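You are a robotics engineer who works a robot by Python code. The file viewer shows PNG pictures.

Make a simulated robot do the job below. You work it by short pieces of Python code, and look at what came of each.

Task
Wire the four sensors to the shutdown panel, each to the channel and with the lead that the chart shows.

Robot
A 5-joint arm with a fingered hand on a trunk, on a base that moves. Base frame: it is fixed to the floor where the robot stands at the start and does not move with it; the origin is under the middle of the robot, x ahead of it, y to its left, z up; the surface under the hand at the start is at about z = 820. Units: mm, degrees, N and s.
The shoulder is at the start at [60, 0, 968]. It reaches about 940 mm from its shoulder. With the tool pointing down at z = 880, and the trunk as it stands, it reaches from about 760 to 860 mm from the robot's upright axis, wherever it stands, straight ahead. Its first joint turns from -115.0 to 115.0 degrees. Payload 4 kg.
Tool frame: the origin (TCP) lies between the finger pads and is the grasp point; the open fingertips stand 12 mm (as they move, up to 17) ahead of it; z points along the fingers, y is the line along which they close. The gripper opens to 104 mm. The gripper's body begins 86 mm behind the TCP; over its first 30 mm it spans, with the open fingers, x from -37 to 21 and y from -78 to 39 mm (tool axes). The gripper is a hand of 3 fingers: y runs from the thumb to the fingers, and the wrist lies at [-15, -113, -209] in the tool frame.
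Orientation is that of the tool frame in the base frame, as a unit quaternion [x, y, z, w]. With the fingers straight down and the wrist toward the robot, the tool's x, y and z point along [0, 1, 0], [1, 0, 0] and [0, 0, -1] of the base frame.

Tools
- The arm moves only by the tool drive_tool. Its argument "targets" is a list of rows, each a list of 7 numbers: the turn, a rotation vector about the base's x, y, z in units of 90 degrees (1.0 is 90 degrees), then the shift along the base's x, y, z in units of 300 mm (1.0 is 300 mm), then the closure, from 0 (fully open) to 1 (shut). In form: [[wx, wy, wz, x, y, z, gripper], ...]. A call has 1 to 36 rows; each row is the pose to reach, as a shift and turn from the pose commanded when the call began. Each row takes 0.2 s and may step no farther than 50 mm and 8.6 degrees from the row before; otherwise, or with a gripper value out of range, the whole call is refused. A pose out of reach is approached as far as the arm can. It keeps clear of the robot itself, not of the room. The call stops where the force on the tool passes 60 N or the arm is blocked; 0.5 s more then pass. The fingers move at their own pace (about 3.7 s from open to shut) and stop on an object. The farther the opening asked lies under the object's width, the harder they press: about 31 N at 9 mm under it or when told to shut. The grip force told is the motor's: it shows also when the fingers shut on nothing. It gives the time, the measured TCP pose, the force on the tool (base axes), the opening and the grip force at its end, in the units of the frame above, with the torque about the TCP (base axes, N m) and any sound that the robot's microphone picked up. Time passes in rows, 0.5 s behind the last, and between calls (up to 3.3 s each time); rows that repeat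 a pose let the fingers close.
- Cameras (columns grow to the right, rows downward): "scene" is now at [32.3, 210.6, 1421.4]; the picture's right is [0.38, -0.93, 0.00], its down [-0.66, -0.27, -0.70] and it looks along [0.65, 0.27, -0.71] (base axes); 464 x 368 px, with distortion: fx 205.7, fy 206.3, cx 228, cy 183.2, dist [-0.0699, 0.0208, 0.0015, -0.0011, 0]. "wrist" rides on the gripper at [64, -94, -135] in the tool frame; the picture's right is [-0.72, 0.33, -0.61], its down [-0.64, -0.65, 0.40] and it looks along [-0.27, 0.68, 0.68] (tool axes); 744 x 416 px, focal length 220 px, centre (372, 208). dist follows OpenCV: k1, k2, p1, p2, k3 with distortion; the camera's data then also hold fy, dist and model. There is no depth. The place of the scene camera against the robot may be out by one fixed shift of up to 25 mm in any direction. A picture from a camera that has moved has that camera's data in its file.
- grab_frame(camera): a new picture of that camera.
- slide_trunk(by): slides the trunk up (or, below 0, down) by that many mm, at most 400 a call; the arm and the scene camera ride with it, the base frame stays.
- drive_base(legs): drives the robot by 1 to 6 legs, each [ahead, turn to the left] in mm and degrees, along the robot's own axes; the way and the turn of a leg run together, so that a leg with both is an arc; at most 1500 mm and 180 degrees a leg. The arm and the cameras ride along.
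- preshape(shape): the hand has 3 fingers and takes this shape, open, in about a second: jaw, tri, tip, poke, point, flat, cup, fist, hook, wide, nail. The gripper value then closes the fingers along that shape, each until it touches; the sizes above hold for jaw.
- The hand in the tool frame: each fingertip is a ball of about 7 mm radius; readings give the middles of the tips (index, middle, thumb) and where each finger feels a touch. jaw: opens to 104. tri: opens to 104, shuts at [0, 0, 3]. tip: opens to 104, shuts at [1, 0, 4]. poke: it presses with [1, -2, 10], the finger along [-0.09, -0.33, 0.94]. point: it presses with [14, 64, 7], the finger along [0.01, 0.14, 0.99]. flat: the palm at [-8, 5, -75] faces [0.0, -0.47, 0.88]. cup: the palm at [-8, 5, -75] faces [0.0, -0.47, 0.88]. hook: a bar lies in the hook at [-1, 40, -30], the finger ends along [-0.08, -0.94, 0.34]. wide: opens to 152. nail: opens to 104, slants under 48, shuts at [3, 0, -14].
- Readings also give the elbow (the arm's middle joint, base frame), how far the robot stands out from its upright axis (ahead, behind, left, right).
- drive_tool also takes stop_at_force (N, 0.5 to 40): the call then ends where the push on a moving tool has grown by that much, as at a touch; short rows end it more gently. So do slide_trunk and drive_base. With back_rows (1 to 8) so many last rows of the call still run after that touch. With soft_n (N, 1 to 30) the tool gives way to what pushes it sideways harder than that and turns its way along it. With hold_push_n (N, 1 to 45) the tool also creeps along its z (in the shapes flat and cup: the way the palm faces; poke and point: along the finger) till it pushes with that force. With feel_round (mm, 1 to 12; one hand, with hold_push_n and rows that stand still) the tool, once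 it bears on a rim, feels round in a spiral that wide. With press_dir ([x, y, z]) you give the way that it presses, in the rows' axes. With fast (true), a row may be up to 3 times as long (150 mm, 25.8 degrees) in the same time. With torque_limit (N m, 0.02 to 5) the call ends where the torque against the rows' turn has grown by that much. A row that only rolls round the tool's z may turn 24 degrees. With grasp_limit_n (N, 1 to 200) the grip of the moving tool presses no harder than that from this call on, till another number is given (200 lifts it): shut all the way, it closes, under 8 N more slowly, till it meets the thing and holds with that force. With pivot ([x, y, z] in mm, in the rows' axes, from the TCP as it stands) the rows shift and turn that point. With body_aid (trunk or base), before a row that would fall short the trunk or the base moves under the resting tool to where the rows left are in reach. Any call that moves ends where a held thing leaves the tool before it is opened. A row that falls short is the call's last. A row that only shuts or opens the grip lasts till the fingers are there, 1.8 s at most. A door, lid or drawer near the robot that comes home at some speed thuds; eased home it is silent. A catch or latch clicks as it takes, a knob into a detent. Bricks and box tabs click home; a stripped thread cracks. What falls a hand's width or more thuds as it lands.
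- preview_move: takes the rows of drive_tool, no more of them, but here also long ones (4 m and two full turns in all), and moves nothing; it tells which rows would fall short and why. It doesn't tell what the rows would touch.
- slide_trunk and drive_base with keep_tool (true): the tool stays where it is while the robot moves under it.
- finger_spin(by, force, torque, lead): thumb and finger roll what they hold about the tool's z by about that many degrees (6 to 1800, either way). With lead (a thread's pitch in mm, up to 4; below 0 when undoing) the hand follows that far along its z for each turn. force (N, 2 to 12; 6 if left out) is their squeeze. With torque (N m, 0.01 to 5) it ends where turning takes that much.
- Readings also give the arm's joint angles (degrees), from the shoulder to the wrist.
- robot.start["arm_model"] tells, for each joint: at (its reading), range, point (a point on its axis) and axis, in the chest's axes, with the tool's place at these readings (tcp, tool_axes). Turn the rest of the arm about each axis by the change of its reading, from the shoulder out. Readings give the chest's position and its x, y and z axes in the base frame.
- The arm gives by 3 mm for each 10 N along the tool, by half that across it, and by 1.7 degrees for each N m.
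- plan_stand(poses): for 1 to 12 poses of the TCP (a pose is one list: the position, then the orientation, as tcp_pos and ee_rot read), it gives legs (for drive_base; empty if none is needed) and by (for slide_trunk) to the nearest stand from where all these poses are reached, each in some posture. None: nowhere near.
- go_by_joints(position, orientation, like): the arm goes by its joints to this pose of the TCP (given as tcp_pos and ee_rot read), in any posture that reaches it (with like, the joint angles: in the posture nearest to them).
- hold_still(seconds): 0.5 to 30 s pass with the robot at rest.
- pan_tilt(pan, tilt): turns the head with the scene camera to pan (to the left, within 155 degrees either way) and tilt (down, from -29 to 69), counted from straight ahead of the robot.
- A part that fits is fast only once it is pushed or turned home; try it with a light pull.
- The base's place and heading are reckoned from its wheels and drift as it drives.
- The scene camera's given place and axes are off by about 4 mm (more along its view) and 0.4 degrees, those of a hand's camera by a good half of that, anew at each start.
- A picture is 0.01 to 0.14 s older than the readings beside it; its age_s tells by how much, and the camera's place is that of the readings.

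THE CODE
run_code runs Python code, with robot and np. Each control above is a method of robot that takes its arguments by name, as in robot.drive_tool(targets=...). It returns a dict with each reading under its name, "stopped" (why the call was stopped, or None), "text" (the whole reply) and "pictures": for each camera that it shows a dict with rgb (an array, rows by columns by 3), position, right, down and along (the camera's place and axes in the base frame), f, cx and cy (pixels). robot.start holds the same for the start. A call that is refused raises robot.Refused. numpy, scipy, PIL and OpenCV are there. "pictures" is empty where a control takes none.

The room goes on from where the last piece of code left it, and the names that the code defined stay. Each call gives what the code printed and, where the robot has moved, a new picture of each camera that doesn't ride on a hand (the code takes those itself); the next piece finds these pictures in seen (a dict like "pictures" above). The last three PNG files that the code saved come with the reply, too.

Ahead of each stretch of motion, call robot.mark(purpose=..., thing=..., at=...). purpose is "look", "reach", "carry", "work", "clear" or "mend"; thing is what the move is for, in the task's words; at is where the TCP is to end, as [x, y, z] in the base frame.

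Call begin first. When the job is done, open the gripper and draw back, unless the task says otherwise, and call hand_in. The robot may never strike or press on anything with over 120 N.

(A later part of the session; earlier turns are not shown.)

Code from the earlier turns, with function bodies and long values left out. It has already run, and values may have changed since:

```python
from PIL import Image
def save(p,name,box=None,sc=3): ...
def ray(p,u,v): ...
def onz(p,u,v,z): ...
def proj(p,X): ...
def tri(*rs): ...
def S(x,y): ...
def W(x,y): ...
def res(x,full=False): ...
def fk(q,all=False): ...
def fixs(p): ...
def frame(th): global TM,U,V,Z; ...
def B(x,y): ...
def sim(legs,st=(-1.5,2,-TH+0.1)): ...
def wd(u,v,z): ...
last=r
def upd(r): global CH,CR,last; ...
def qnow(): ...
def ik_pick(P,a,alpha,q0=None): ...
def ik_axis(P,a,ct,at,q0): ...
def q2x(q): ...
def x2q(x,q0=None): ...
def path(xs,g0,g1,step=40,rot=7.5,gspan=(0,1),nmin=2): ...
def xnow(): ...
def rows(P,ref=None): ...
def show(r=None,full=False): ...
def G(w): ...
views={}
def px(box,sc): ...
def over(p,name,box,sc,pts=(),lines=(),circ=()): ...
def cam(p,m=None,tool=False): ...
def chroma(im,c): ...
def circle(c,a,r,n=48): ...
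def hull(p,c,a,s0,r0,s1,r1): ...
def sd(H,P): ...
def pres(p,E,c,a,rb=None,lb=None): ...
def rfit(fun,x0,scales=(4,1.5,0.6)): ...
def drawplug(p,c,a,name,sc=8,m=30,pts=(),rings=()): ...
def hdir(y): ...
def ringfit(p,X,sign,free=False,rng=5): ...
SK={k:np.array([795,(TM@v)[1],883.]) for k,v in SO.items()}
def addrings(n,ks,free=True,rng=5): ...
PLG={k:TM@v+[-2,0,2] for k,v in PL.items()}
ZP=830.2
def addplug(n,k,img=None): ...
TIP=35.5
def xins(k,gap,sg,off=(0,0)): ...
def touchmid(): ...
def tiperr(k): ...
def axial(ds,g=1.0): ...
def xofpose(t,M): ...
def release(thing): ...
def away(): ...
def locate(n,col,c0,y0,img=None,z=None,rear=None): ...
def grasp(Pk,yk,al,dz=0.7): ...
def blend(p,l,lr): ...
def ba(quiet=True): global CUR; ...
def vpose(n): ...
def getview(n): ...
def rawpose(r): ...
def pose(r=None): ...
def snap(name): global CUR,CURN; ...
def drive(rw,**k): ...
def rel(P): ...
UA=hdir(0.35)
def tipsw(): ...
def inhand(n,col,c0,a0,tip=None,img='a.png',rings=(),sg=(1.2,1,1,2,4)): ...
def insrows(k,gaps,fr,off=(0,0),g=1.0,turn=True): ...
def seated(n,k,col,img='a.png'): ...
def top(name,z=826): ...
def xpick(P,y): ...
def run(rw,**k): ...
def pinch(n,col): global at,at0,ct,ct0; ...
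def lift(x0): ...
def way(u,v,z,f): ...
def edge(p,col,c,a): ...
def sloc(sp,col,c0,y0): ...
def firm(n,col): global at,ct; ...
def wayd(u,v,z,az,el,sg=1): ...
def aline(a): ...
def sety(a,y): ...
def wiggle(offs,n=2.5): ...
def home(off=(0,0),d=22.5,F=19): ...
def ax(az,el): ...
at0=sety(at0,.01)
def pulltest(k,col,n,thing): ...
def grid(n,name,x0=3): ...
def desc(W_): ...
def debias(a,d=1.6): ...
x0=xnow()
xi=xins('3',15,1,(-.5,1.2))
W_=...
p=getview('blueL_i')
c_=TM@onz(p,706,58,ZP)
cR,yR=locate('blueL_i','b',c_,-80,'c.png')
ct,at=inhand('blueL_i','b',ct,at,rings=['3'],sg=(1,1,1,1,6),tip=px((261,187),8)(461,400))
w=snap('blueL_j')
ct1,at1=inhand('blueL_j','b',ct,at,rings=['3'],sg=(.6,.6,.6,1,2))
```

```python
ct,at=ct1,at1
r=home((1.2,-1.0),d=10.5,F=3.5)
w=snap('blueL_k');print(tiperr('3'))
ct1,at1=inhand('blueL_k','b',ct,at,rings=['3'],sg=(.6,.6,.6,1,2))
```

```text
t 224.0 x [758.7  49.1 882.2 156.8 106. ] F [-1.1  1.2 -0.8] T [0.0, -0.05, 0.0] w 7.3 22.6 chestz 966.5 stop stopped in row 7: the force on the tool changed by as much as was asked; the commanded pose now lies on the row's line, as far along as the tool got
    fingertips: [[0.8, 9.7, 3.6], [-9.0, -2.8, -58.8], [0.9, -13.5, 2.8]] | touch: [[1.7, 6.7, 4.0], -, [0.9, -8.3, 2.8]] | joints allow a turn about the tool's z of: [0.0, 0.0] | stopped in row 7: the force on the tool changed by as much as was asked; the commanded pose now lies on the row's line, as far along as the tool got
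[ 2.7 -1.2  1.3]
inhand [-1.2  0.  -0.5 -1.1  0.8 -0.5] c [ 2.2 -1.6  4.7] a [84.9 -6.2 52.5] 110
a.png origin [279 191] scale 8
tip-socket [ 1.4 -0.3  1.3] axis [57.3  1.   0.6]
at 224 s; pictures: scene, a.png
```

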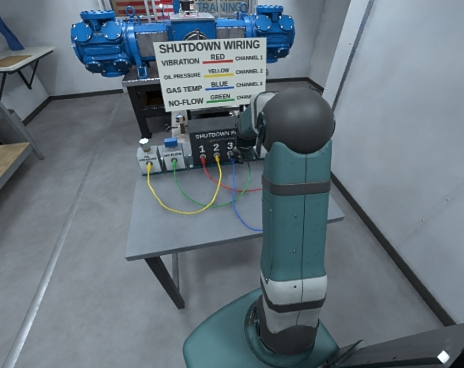

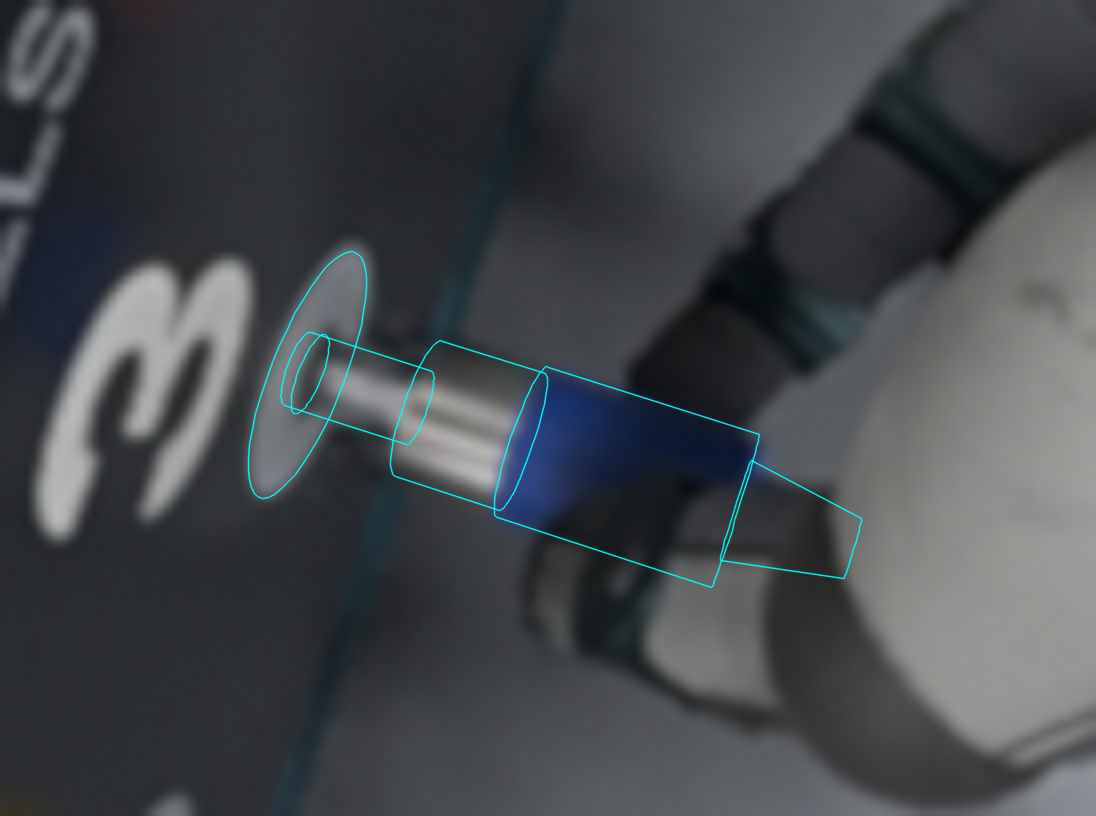

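```python
def est(n,col,k,a0=np.array([.84,0,.54])):
    p=cam(views[n],tool=True);T=np.array(views[n]['tips']);l=T[0]-T[2];l/=np.linalg.norm(l);m=(T[0]+T[2])/2
    a0=a0-(a0@l)*l;a0/=np.linalg.norm(a0);e2=np.cross(a0,l)
    def un(x):
        a=a0+np.radians(x[3])*l+np.radians(x[4])*e2;return m+x[0]*a0+x[1]*l+x[2]*e2,a/np.linalg.norm(a)
    x=np.array([1.5,0,0,0,0,-.3])
    for it in range(2):
        E=edge(p,col,*un(x))
        for th in (3,1.5,.9):
            r_=pres(p,E,*un(x))-x[5];Ei=E[(r_>-th)&(r_<1.3*th)]
            x=rfit(lambda x:np.r_[(pres(p,Ei,*un(x))-x[5])/1.2,x/[4,.2,.5,.2,10,.5]],x,(3,)).x
    c,a=un(x);t,M=vpose(n);print(n,x,'tip',TM@(t+M@(c+TIP*a))-SK[k],'ctr',TM@(t+M@c)-SK[k],'ax',TM@M@a*57.3)
for n,col,k in [('redL_j','r','1'),('redL_k','r','1'),('redL_l','r','1'),('yelL_j','y','oil'),('yelL_k','y','oil'),('yelL_o','y','oil'),('blueL_j','b','3'),('blueL_k','b','3')]:
    try: est(n,col,k)
    except Exception as e: print(n,e)
print(last['text'])
```

```text
redL_j [ 3.8 -0.   0.2  0.  -5.5 -0.9] tip [-0.4  5.4 -1.2] ctr [-35.3  -0.3   2.2] ax [56.3  9.2 -5.4]
redL_k [ 3.8 -0.1  0.3  0.  -2.1 -0.9] tip [ 8.5  4.9 -3.5] ctr [-25.8  -3.6   0.4] ax [55.2 13.8 -6.4]
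redL_l [ 3.1  0.1 -0.4  0.  -6.4 -1.8] tip [16.8 10.1  2.4] ctr [-17.   -0.6   1.5] ax [54.6 17.3  1.4]
yelL_j [ 2.2 -0.   0.2  0.  -6.3 -0.6] tip [-3.5 -0.2  0.4] ctr [-39.   -1.    0.6] ax [57.3  1.2 -0.3]
yelL_k [  3.   -0.1   0.3   0.  -10.5  -0.6] tip [5.5 0.4 4.4] ctr [-29.9   1.    2. ] ax [57.2 -0.9  3.8]
yelL_o [  0.4  -0.1   0.5   0.  -16.5  -0.7] tip [13.  -1.2  9. ] ctr [-21.8  -0.3   1.8] ax [56.1 -1.5 11.6]
blueL_j [ 2.  -0.1  0.4 -0.  -0.2 -0.4] tip [-4.4 -1.8  0.9] ctr [-39.9  -1.5   2. ] ax [57.3 -0.5 -1.8]
blueL_k [ 1.3 -0.1  0.2 -0.   2.3 -0.3] tip [ 0.7 -0.1 -0.7] ctr [-34.8  -0.8   1.5] ax [57.2  1.1 -3.6]
time: 224.0
tcp_pos: [671.1, 351.7, 883.2]
ee_rot: [0.91, 0.079, 0.176, -0.367]
ft_force: [-1.5, 0.6, -0.8]
wrist_torque: [0.0, -0.05, 0.0]
grip_width: 7.3
grip_force: 22.6
shape: tip
fingertips: [[0.8, 9.7, 3.6], [-9.0, -2.8, -58.8], [0.9, -13.5, 2.8]]
touch: [[1.7, 6.7, 4.0], -, [0.9, -8.3, 2.8]]
joint angles: [21.4, 22.3, 0.0, 103.6, 0.0, 30.9, 106.0]
elbow: [276.8, 190.6, 1268.0]
joints allow a turn about the tool's z of: [0.0, 0.0]
trunk travel left (down, up): [-481.0, 509.0]
robot x, y, heading: [73.9, 99.0, 39.9]
stands out: [636.0, 286.0, 326.0, 326.0]
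chest position: [75.7, 100.0, 966.5]
chest axes: [[0.7693, 0.6389, 0.0001], [-0.6389, 0.7693, 0.0], [-0.0001, 0.0, 1.0]]
head pan, tilt: [-27.0, 45.0]
stopped in row 7: the force on the tool changed by as much as was asked; the commanded pose now lies on the row's line, as far along as the tool got
at 224 s; pictures: none, as the robot has not moved
```

```python
ct,at=ct1,at1
r=wiggle([(-.3,0,.6),(-.3,0,1.2),(-.3,0,1.8),(-.3,0,2.2),(-.3,0,2.2),(-.3,0,2.2)])
w=snap('blueL_l');print(tiperr('3'));est('blueL_l','b','3')
ct1,at1=inhand('blueL_l','b',ct,at,rings=['3'],sg=(.6,.6,.6,1,3))
```

```text
t 225.7 x [758.8  49.2 883.6 156.8 106.1] F [-2.5 -0.6  0.3] T [-0.03, -0.02, -0.01] w 7.0 30.9 chestz 966.5 stop None
    mean force: [-1.79, -1.12, -0.59] | fingertips: [[0.8, 9.7, 3.6], [-8.2, -2.9, -58.9], [-0.5, -12.7, 3.5]] | touch: [[0.6, 6.6, 3.7], -, [0.3, -8.5, 2.7]] | joints allow a turn about the tool's z of: [0.0, 0.0]
[ 1.5 -0.2  2.8]
blueL_l [ 1.3 -0.1  0.4 -0.   3.5 -0.2] tip [ 0.3  1.7 -0. ] ctr [-35.1  -0.4   2.1] ax [57.1  3.3 -3.4]
inhand [-0.8 -0.2 -0.2 -0.6  2.1 -0.3] c [ 1.4 -1.8  4.5] a [82.8 -7.3 55.6] 112
a.png origin [280 192] scale 8
tip-socket [0.6 1.3 2. ] axis [57.2  2.8 -0.6]
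at 226 s; pictures: scene, a.png
```

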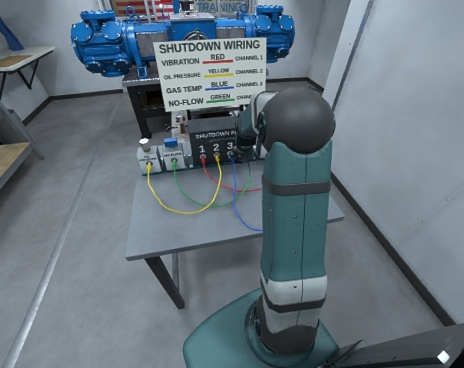

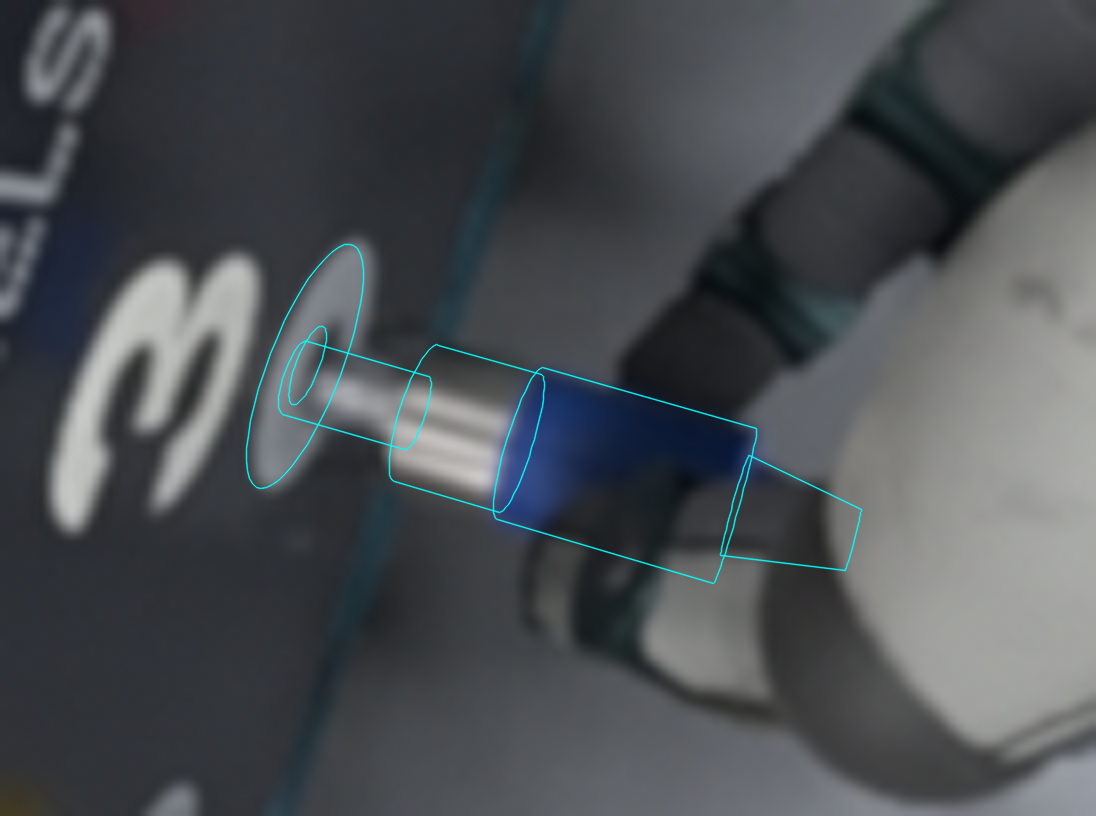

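```python
addrings('blueL_k',['3'],free=False,rng=2);addrings('blueL_l',['3'],free=False,rng=2);ba()
for n in ['blueL_j','blueL_k','blueL_l']: est(n,'b','3')
ims=[Image.fromarray((255*(views[n]['rgb'][215:265,295:350]/255.)**.6).astype(np.uint8)).resize((55*9,50*9),Image.BICUBIC) for n in ['blueL_j','blueL_k','blueL_l']]
Image.fromarray(np.hstack(ims)).save('b.png')
```

```text
blueL_k 3 [317.7 236.5] [ 0.4 -0.7] 12.4 1.23
blueL_l 3 [319.1 237. ] [ 1.1 -0.2] 12.7 1.32
cost 97.7 314 mount [-2.2 -0.1  0.6] [-16.2  -8.1   9. ] face [ -0.3 794.2 882.2 794.3 882.  828. ]
blueL_j [ 2.1 -0.1  0.5 -0.   0.  -0.4] tip [-4.4 -1.7  0.9] ctr [-39.9  -1.5   2.1] ax [57.3 -0.4 -2. ]
blueL_k [ 1.4 -0.1  0.2 -0.   2.3 -0.3] tip [ 0.8  0.4 -0.6] ctr [-34.7  -0.3   1.7] ax [57.2  1.1 -3.6]
blueL_l [ 1.4 -0.1  0.5 -0.   3.5 -0.2] tip [0.9 2.  0.2] ctr [-34.5  -0.    2.3] ax [57.1  3.3 -3.4]
at 226 s; pictures: b.png
```

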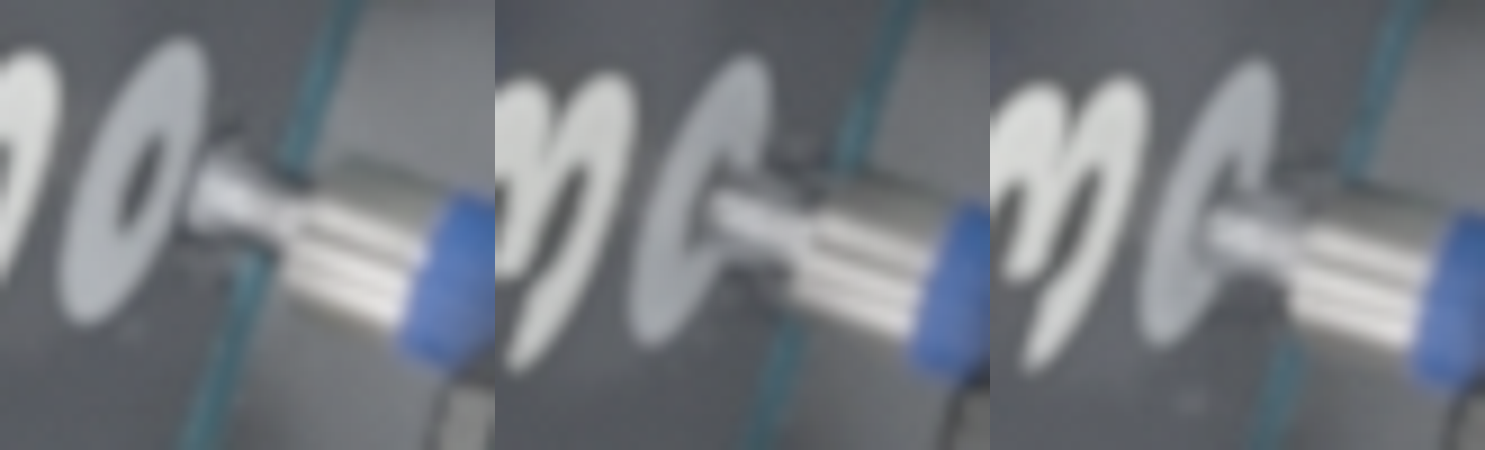

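```python
def nudge(offs,F=3.2):
    t,M=pose();a0=M@at;q=ik_axis(t+M@ct,a0,ct,at,qnow());ref=fk(q)
    return drive(rows([fk(ik_axis(t+M@ct+wd(*o),a0,ct,at,q))+(1,) for o in offs],ref),stop_at_force=F)
ct,at=ct1,at1
r=nudge([(-1.2,-.7,.4),(-1.0,-1.5,.9),(0.3,-1.5,.9),(1.8,-1.5,.9),(3.3,-1.5,.9),(4.8,-1.4,.9),(6,-1.3,.8)])
w=snap('blueL_m');print(tiperr('3'));est('blueL_m','b','3')
ct1,at1=inhand('blueL_m','b',ct,at,rings=['3'],sg=(.6,.6,.6,1,3))
```

```text
t 227.0 x [760.1  48.9 884.6 156.8 105.9] F [ 0.1 -0.1  0. ] T [0.03, -0.06, 0.01] w 8.0 18.7 chestz 966.5 stop stopped in row 4: the force on the tool changed by as much as was asked; the commanded pose now lies on the row's line, as far along as the tool got
    fingertips: [[0.8, 9.7, 3.6], [-8.1, -1.8, -59.3], [0.8, -12.4, 3.0]] | touch: [[1.3, 6.3, 3.9], -, [0.5, -8.5, 2.4]] | joints allow a turn about the tool's z of: [0.0, 0.0] | stopped in row 4: the force on the tool changed by as much as was asked; the commanded pose now lies on the row's line, as far along as the tool got
[1.9 1.2 3.1]
blueL_m [ 1.5 -0.2  1.2 -0.   2.1 -0.3] tip [2.3 0.1 0.8] ctr [-33.2  -0.5   2.9] ax [57.2  1.  -3.5]
inhand [ 0.6 -0.2  0.2  0.3 -1.4 -0.4] c [ 2.  -2.   4.7] a [84.1 -6.8 53.6] 110
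a.png origin [282 192] scale 8
tip-socket [2.6 0.4 3.8] axis [57.3  1.8  0.2]
at 227 s; pictures: scene, a.png
```

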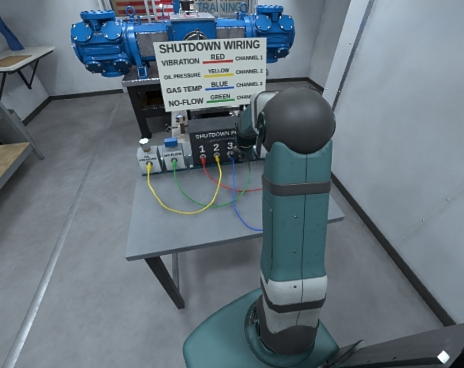

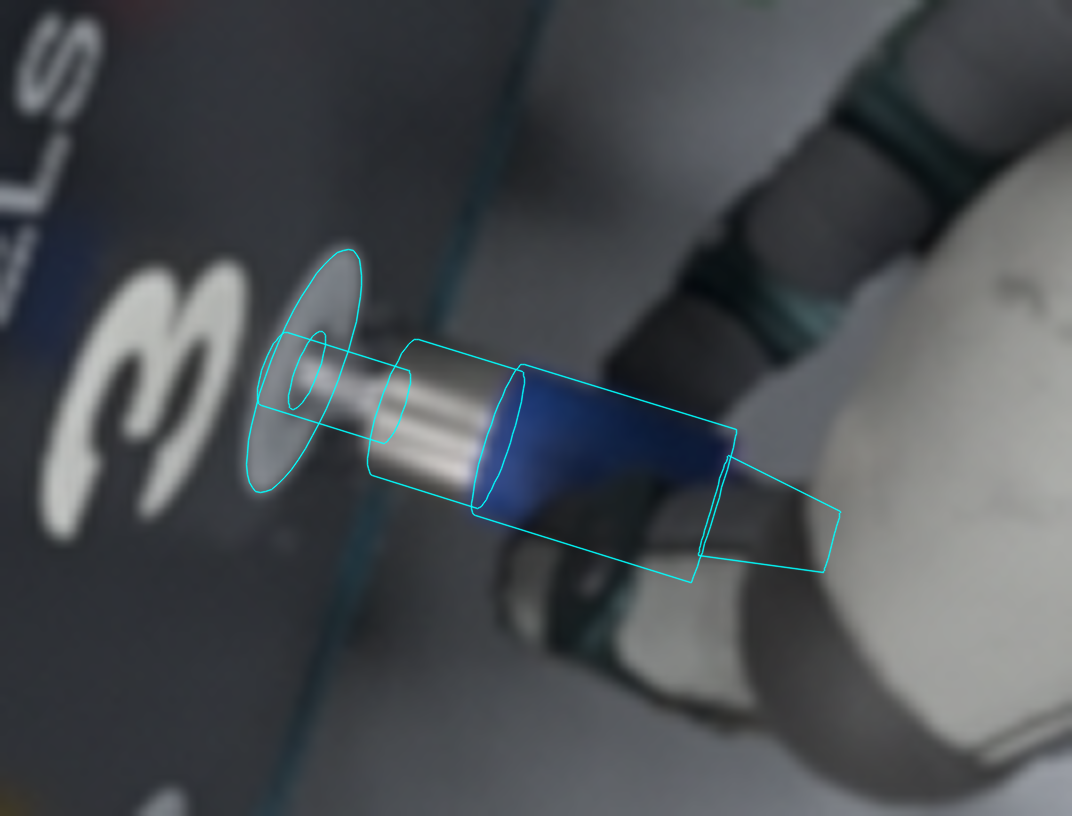

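```python
ct,at=ct1,at1
r=home((0,-.3),d=4.5,F=3.5);e=tiperr('3');print(e)
if e[0]>4.8:
    r=home((0,-.5),d=19.5,F=18);print(tiperr('3'))
w=snap('blueL_n');seated('blueL_n','3','b');save(w,'b.png',None,2);print(G(28),G(24),G(20))
```

```text
t 228.5 x [763.2  48.5 885.2 156.8 105.9] F [-1.   0.3  0.9] T [0.0, -0.03, 0.02] w 7.0 26.5 chestz 966.5 stop stopped in row 3: the force on the tool changed by as much as was asked; the commanded pose now lies on the row's line, as far along as the tool got
    fingertips: [[0.8, 9.7, 3.6], [-8.1, -1.8, -59.3], [0.8, -12.4, 3.0]] | touch: [[1.2, 5.1, 3.9], -, [1.1, -7.7, 3.6]] | joints allow a turn about the tool's z of: [0.0, 0.0] | stopped in row 3: the force on the tool changed by as much as was asked; the commanded pose now lies on the row's line, as far along as the tool got
[5.6 0.  4.5]
t 231.6 x [772.2  47.9 883.2 157.4 106. ] F [-4.6  0.6  0.8] T [0.01, 0.01, -0.04] w 6.4 30.5 chestz 966.5 stop stopped in row 13: the force on the tool changed by as much as was asked; the commanded pose now lies on the row's line, as far along as the tool got
    fingertips: [[0.8, 9.7, 3.6], [-8.1, -1.8, -59.3], [-2.4, -11.6, 2.0]] | touch: [[1.9, 6.7, 3.5], -, [-1.1, -8.3, 2.3]] | joints allow a turn about the tool's z of: [0.0, 0.0] | heard: snap | stopped in row 13: the force on the tool changed by as much as was asked; the commanded pose now lies on the row's line, as far along as the tool got
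[14.7 -0.6  2. ]
seated 3 depth,side [12.6 -1.3] 79
a.png origin [286 198] scale 6
0.7307692307692308 0.7692307692307692 0.8076923076923077
at 232 s; pictures: scene, a.png, b.png
```

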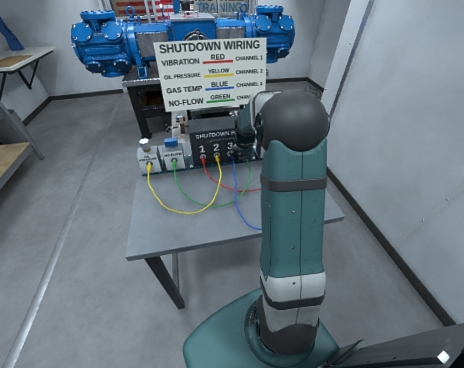

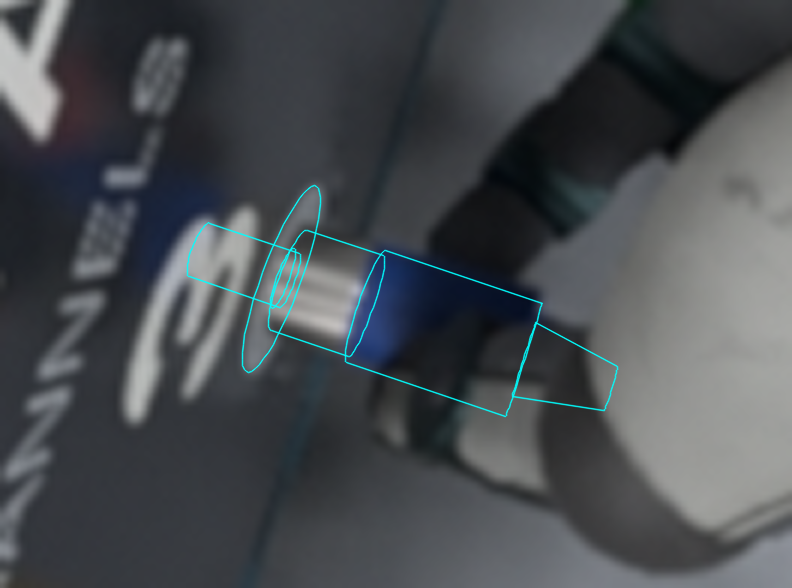

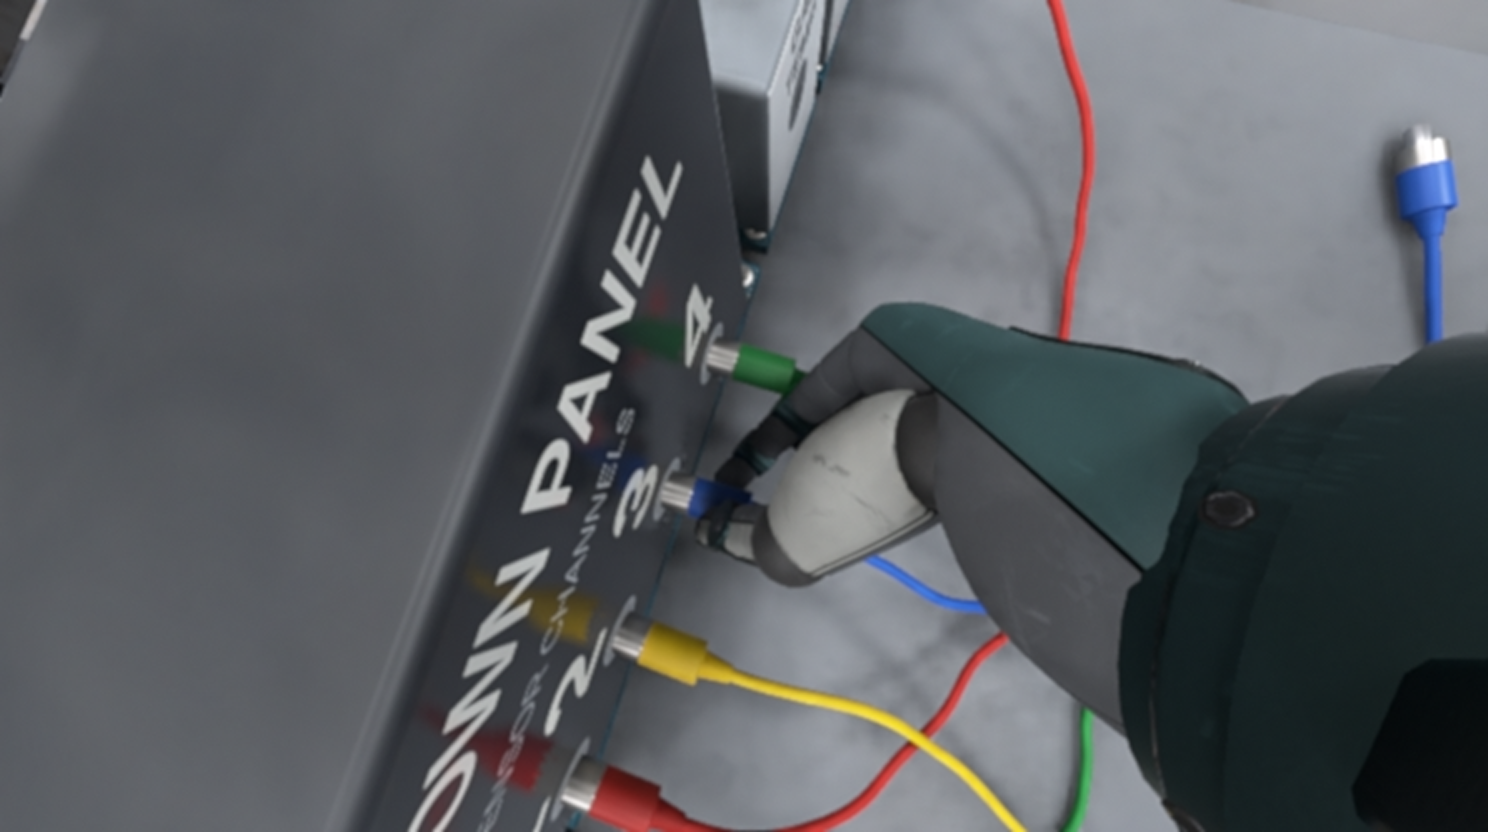

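```python
GO=G(26)
pulltest('3','b','blueL_o','blue plug at channel 3')
for k,c in (('1','r'),('2','y'),('4','g')): seated('blueL_i',k,c,None)
cR,yR=locate('blueL_n','b',TM@cR,yR,'c.png')
```

```text
t 232.7 x [771.3  47.7 883.7 156.8 106.1] F [ 2.7  0.8 -0.7] T [0.01, -0.03, -0.03] w 7.9 22.7 chestz 966.5 stop None
    fingertips: [[0.8, 9.7, 3.6], [-7.9, -1.7, -60.2], [-1.4, -12.9, 2.9]] | touch: [[-0.2, 6.4, 4.3], -, [-1.0, -7.8, 2.6]] | joints allow a turn about the tool's z of: [0.0, 0.0]
seated 3 depth,side [13.  -1.1] 78
a.png origin [285 198] scale 6
pull 2.656297111129654
t 234.0 x [770.5  48.5 883.3 156.9 106. ] F [-0.8  2.9  0.9] T [-0.09, -0.04, -0.04] w 28.5 0.1 chestz 966.5 stop None
    mean force: [0.72, 1.05, 0.22] | fingertips: [[0.2, 19.1, 3.9], [-9.1, -4.2, -50.5], [-0.3, -21.9, 2.9]] | touch: [[4.0, 41.1, -33.8], -, -] | joints allow a turn about the tool's z of: [0.0, 0.0]
seated 3 depth,side [13.6 -0.2] 173
a.png origin [285 197] scale 6
seated 1 depth,side [12.5  0.4] 216
seated 2 depth,side [12.7  1.4] 161
seated 4 depth,side [13.   0.3] 203
blueL_n b [ 487.2 -203.2  -72.4] inl 191
c.png origin [672  34] scale 8
at 234 s; pictures: scene, a.png, b.png, c.png
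```

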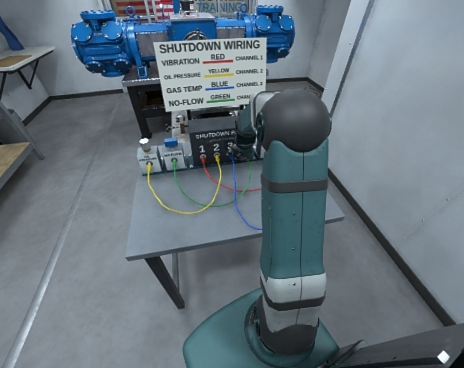

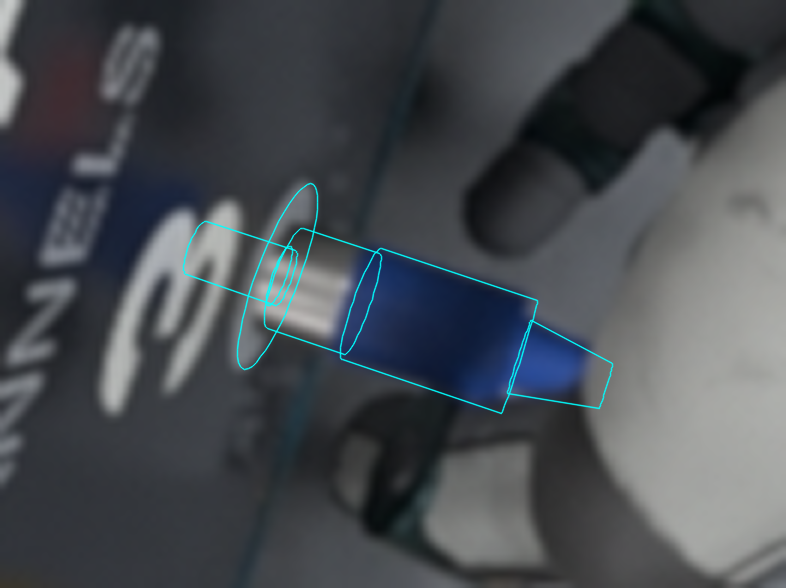

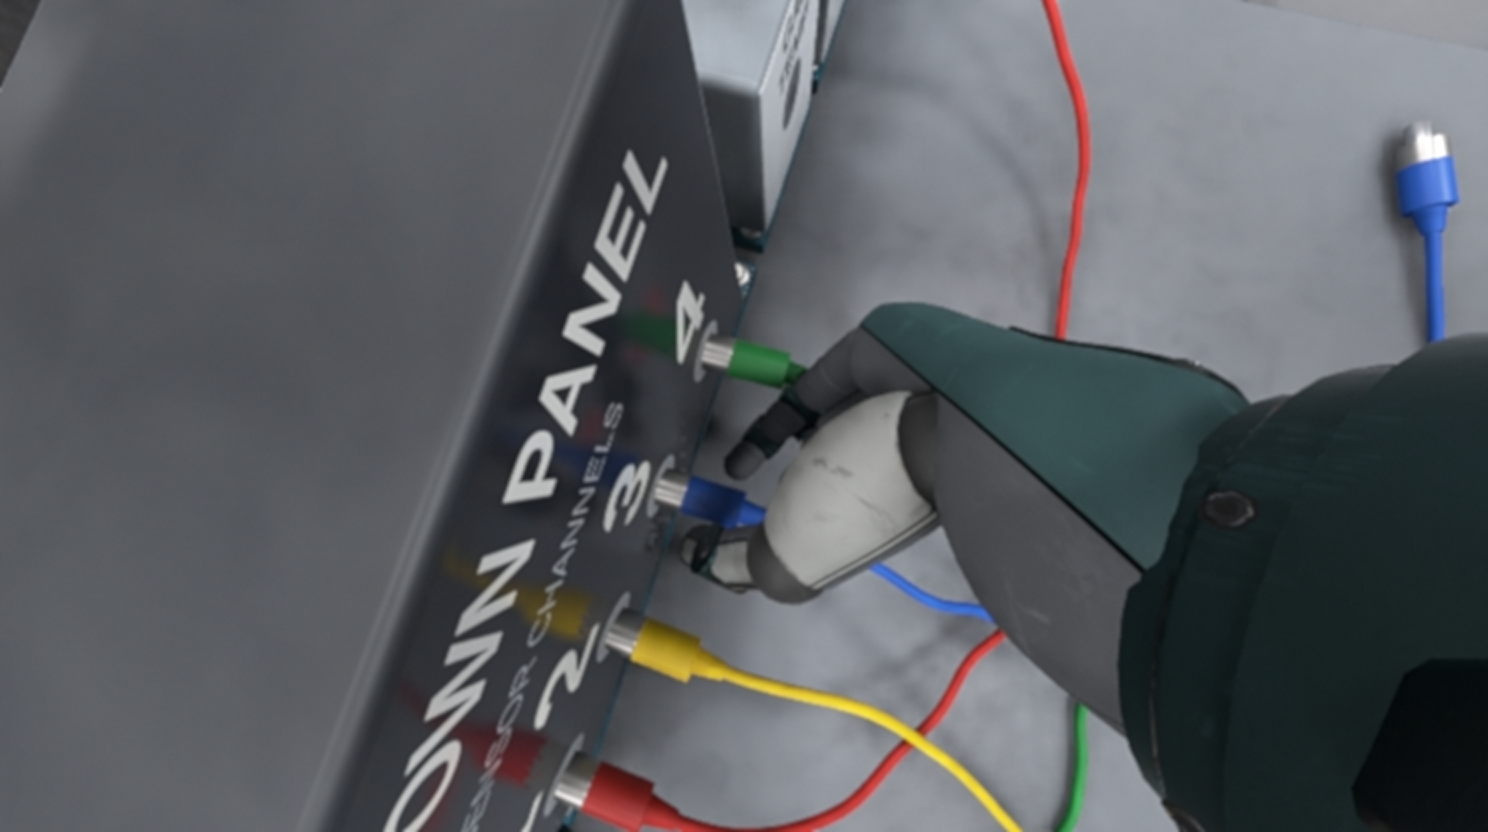

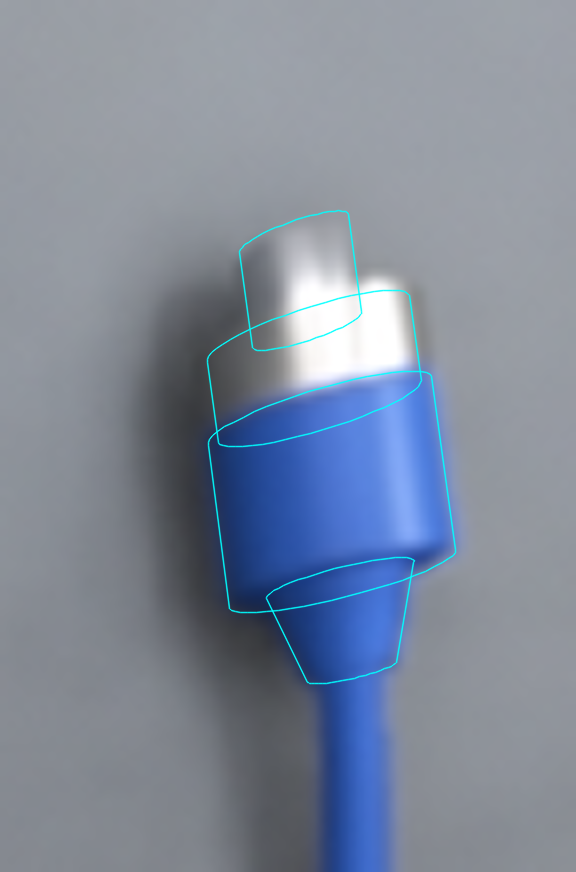

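```python
for n in ('blueL_i','blueL_j','blueL_m','blueL_or'): locate(n,'b',(488.5,-202.7),-77)
p=getview('blueL_or');print([TM@onz(p,x/2,y/2,z) for x,y,z in ((1423,130,828),(1433,235,827),(1436,330,824))])
for a_ in (-1,-2,-3,-4):
    AL=a_
    for y in (-90,-88,-86):
        xp=xpick(wd(488.3,-202.8,ZP),y);print(AL,y,xp,x2q(xp))
for n in ('redL_c','redR_c2','greenR_c','greenL_c','g2_c2','yelR_c','yelL_c','blueL_c'):
    t,M=vpose(n);T=np.array(views[n]['tips']);print(n,'alpha',np.degrees(np.arcsin(M[2,1])).round(1),(t+M@T[0])[2].round(1),(t+M@T[2])[2].round(1),TM@M[:,2]*100)
```

```text
blueL_i b [ 488.5 -202.8  -76.4] inl 205
blueL_j b [ 489.1 -202.9  -74.7] inl 187
blueL_m b [ 488.  -203.4  -73.5] inl 193
blueL_or b [ 488.3 -202.5  -72.4] inl 187
[array([ 495.2, -232.4,  828. ]), array([ 479.4, -179.9,  827. ]), array([ 465.5, -134.8,  824. ])]
-1 -90 [ 489.1 -202.8  828.   131.1  -51.1] [ 54.1   4.3 146.2 -19.4 -51.1]
-1 -88 [ 489.1 -202.8  828.   129.3  -53.9] [ 53.8   4.5 147.5 -22.7 -53.9]
-1 -86 [ 489.1 -202.8  828.   127.3  -56.8] [ 53.6   4.9 148.9 -26.5 -56.8]
-2 -90 [ 489.1 -202.8  828.   132.4  -51.1] [ 54.1   4.2 145.4 -17.2 -51.1]
-2 -88 [ 489.1 -202.8  828.   130.7  -53.9] [ 53.9   4.3 146.6 -20.3 -53.9]
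-2 -86 [ 489.1 -202.8  828.   128.7  -56.8] [ 53.6   4.7 148.  -24.  -56.8]
-3 -90 [ 489.1 -202.8  828.   133.7  -51. ] [ 54.1   4.2 144.5 -15.  -51. ]
-3 -88 [ 489.1 -202.8  828.   132.   -53.8] [ 53.9   4.2 145.8 -18.  -53.8]
-3 -86 [ 489.1 -202.8  828.   130.1  -56.7] [ 53.6   4.5 147.2 -21.6 -56.7]
-4 -90 [ 489.1 -202.8  828.   135.   -51. ] [ 54.1   4.2 143.6 -12.8 -51. ]
-4 -88 [ 489.1 -202.8  828.   133.4  -53.8] [ 53.9   4.2 144.9 -15.7 -53.8]
-4 -86 [ 489.1 -202.8  828.   131.5  -56.7] [ 53.6   4.3 146.3 -19.1 -56.7]
redL_c alpha 1.9 830.0 829.8 [  1.9  29.3 -95.6]
redR_c2 alpha -1.1 828.0 829.9 [ -7.1 -21.8 -97.3]
greenR_c alpha -0.6 828.5 830.9 [ -0.6 -45.8 -88.9]
greenL_c alpha -0.8 829.0 830.4 [ -1.9  34.7 -93.8]
g2_c2 alpha -2.7 828.1 830.6 [ 26.  -60.4 -75.3]
yelR_c alpha -1.1 829.3 830.3 [ -1.  -44.3 -89.7]
yelL_c alpha -0.9 829.0 830.6 [ -3.3  38.3 -92.3]
blueL_c alpha -1.1 829.3 829.4 [ -1.   58.7 -80.9]
at 234 s; pictures: none, as the robot has not moved
```

```python
AL=-2.5;YG=-88.5;g0=GO;GO=G(35)
Pk,yk=wd(488.3,-202.8,ZP),-73.5
xp=xpick(Pk,YG);x0=xnow()
W_=[x0]+[x0+np.r_[o,0,0] for o in ([-7,1,6],[-12,1,10],[-22,0,28],[-35,-10,62])]+[np.array([650,-60,985,152,45.]),xp+[35,10,115,13,18],xp+[1,2,28,2.5,0],xp+[0,0,7,0,0]]
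desc(W_)
P=path(W_,g0,GO,step=36,rot=8.2,gspan=(.3,.4))
for p in P: print(TM@p[0],round(p[2],2))
print(robot.preview_move(targets=rel(P))['text'])
robot.mark(purpose='reach',thing='blue lead, right plug',at=list(Pk))
r=run(rel(P))
w=snap('blueR_g');save(w,'b.png',None,2)
Pk,yk=locate('blueR_g','b',TM@Pk,yk,'a.png');print(tipsw());sp=top('c.png')
```

```text
[770.5  48.5 883.3 156.9 106. ] [ 21.4  23.9 100.5  32.5 106. ] az 2.0 el 0.0
[763.5  49.5 889.3 156.9 106. ] [ 21.3  22.4 101.7  32.8 106. ] az 2.0 el 0.0
[758.5  49.5 893.3 156.9 106. ] [ 21.4  21.3 102.6  33.  106. ] az 2.0 el 0.0
[748.5  48.5 911.3 156.9 106. ] [ 21.6  18.4 103.5  34.9 106. ] az 2.0 el 0.0
[735.5  38.5 945.3 156.9 106. ] [ 22.7  14.2 103.5  39.2 106. ] az 0.0 el 0.0
[650. -60. 985. 152.  45.] [ 35.8   3.7 108.6  39.7  45. ] az 41.0 el -11.0
[ 524.1 -192.8  943.   144.8  -35.1] [ 51.7  -3.4 123.7  24.5 -35.1] az 96.0 el -51.0
[ 490.1 -200.8  856.   134.3  -53.1] [ 53.6  -0.7 143.1  -8.2 -53.1] az 112.0 el -66.0
[ 489.1 -202.8  835.   131.8  -53.1] [ 53.9   2.9 145.6 -16.8 -53.1] az 108.0 el -68.0
[753.9  47.5 899.4] 0.75
[738.2  40.3 930.1] 0.75
[720.   21.1 949.2] 0.75
[704.7   3.6 958.9] 0.75
[690.2 -13.1 965.6] 0.75
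[675.9 -29.5 970.2] 0.75
[661.7 -45.6 973.2] 0.71
[647.4 -61.6 974.6] 0.66
[633.  -77.5 974.5] 0.66
[618.6 -93.2 972.8] 0.66
[ 604.  -108.7  969.7] 0.66
[ 589.4 -123.8  965.1] 0.66
[ 574.7 -138.5  958.9] 0.66
[ 559.9 -152.6  950.6] 0.66
[ 545.1 -165.8  939.9] 0.66
[ 530.3 -177.6  925.5] 0.66
[ 515.5 -187.7  906. ] 0.66
[ 500.8 -195.7  879.1] 0.66
[ 491.5 -199.9  852.6] 0.66
[ 489.2 -201.2  838.8] 0.66
every row is in reach
fingertips at the last pose, as now bent (base frame): [[546.0, 21.0, 835.0], [517.0, 35.0, 886.0], [509.0, 4.0, 838.0]]
t 238.4 x [ 488.2 -203.1  835.2  132.1  -53.3] F [ 0.1  0.9 -0.2] T [0.01, -0.02, 0.01] w 34.2 0.0 chestz 966.5 stop None
    fingertips: [[-0.2, 25.4, 4.0], [-9.4, -4.4, -46.8], [0.0, -25.3, 2.3]] | joints allow a turn about the tool's z of: [0.0, 0.0]
blueR_g b [ 486.1 -201.1  -71.7] inl 115
a.png origin [308 206] scale 8
[array([ 513.6, -203.5,  834.6]), array([ 463. , -203.6,  838.4])]
at 238 s; pictures: scene, b.png, a.png, c.png
```

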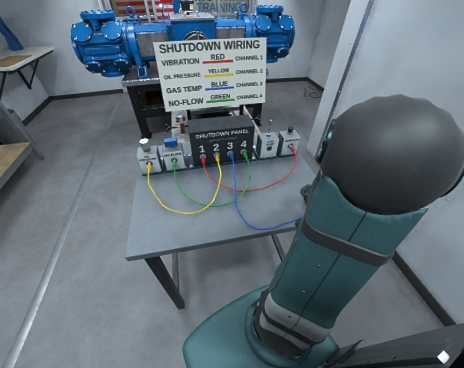

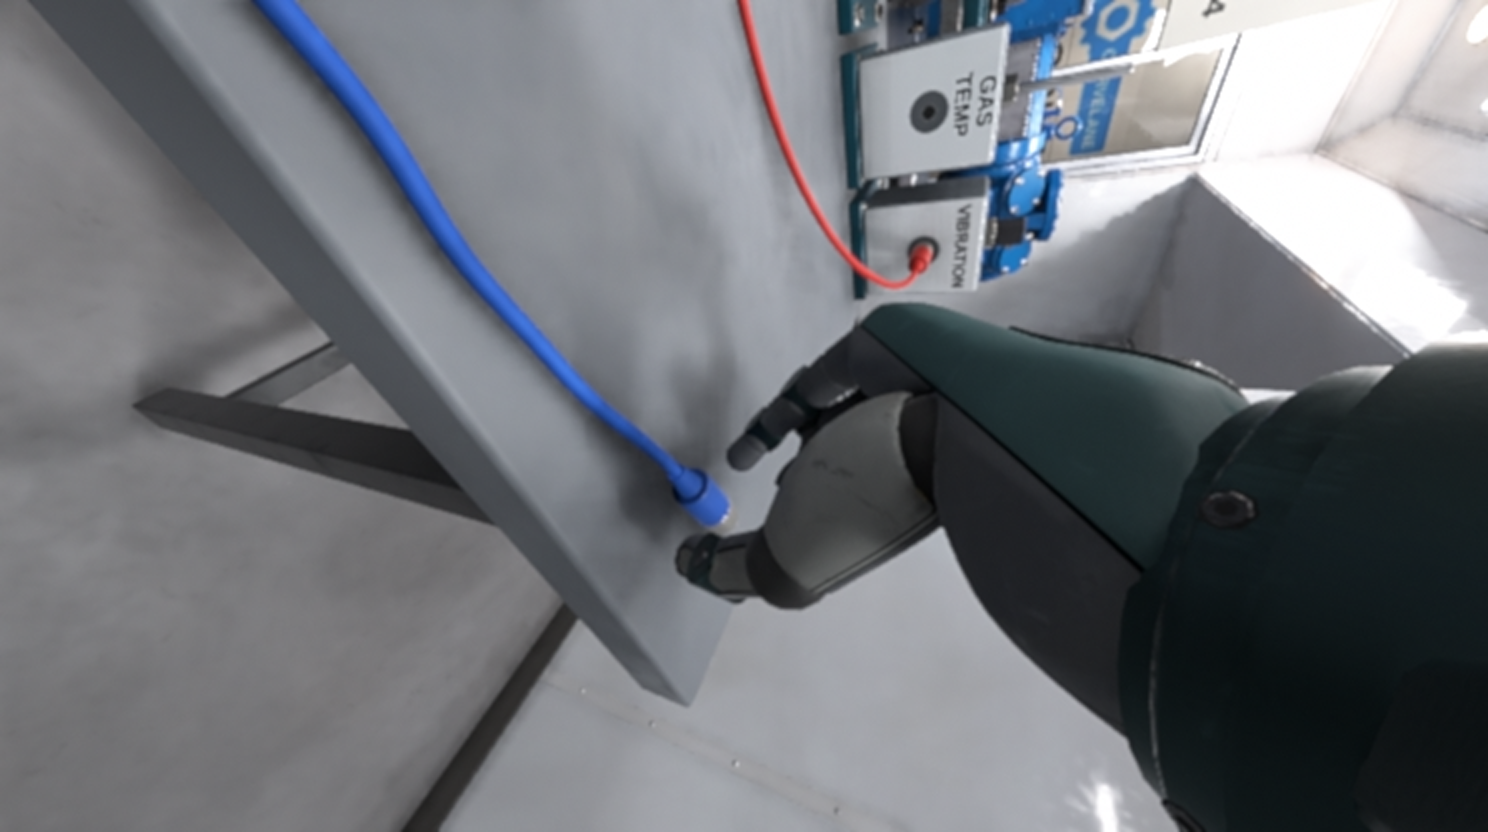

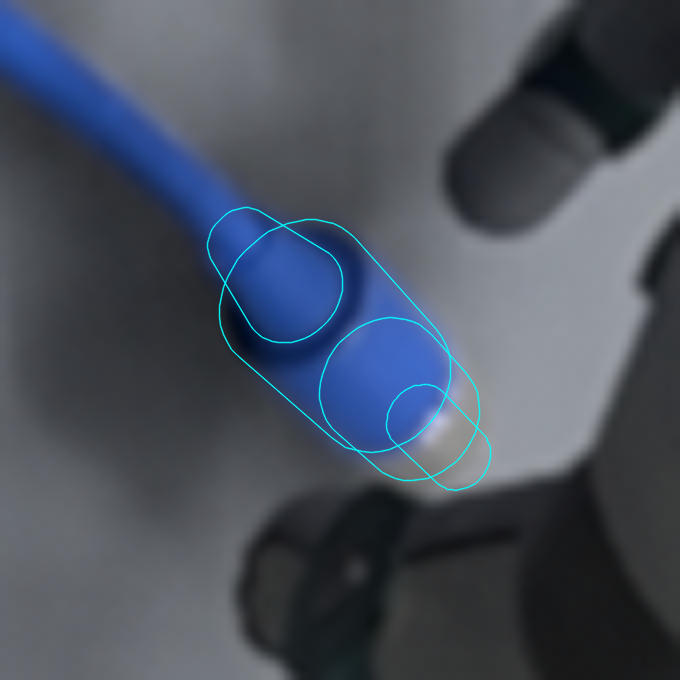

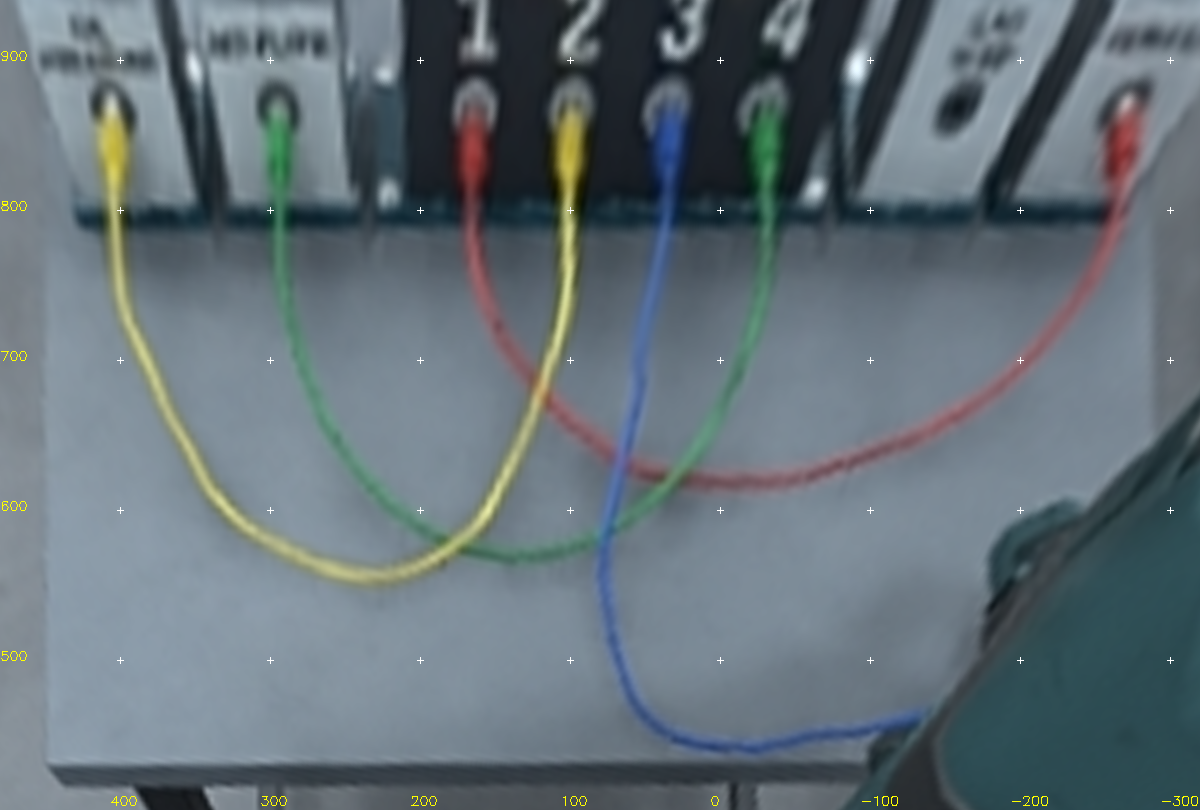

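```python
addrings('blueR_g',['gas'],rng=3);ba()
Pk,yk=locate('blueR_g','b',TM@Pk,yk)
c=TM@Pk;Pk=wd(c[0]*.7+.3*488.3,c[1]*.4+.6*-202.8,ZP);yk=-72.5;print(TM@Pk)
YG=-89.3
x0=xnow();xp=xpick(Pk-0.5*hdir(yk),YG)+[0,0,.2,0,0];print(x0,xp,x2q(xp),qnow(),x2q(x0))
drive(rel([fk(x2q(x0*(1-f)+f*xp))+(g,) for f,g in ((.6,GO),(1,GO),(1,GO),(1,GO),(1,1),(1,1),(1,1))]),hold_push_n=3,press_dir=[0,0,-1],grasp_limit_n=16)
w=snap('blueR_c');print(tipsw());t,M=pose();ct0=M.T@(Pk-t);at0=M.T@hdir(yk);print(ct0,at0*100);ct,at=ct0,at0
drawplug(getview('blueR_c'),Pk,hdir(yk),'c.png',sc=8)
P2,y2=locate('blueR_c','b',TM@Pk,yk,'a.png')
```

```text
blueR_g gas [463.9  55.7] [-0.4 -0.2] 12.5 2.04
cost 98.0 316 mount [-2.2 -0.1  0.7] [-16.3  -7.8   9.2] face [ -0.3 794.2 882.2 794.3 882.  828. ]
blueR_g b [ 486.2 -201.3  -71.7] inl 113
[ 486.8 -202.2  828. ]
[ 488.2 -203.2  835.3  132.1  -53.2] [ 487.5 -201.7  828.2  132.4  -52. ] [ 54.    3.8 145.8 -17.1 -52. ] [ 54.2   3.  145.6 -16.4 -53.4] [ 54.    2.7 145.5 -16.2 -53.2]
t 241.5 x [ 487.6 -201.2  831.   132.1  -51.9] F [-0.   1.9  3.5] T [0.02, -0.04, 0.0] w 11.7 16.5 chestz 966.4 stop None
    mean force: [0.93, 0.11, 4.47] | fingertips: [[3.0, 11.0, 3.6], [-8.1, -3.4, -55.8], [-0.2, -12.7, 1.4]] | touch: [[3.0, 8.3, 6.1], -, [1.2, -8.0, 2.3]] | joints allow a turn about the tool's z of: [0.0, 0.0]
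[array([ 498.5, -199.2,  829.7]), array([ 475. , -200.8,  834.3])]
[ 2.  -0.6  7. ] [-78.3  29.   55.1]
c.png origin [310 203] scale 8
blueR_c b [ 489.6 -205.5  -76.5] inl 81
a.png origin [319 207] scale 8
at 242 s; pictures: scene, c.png, a.png
```

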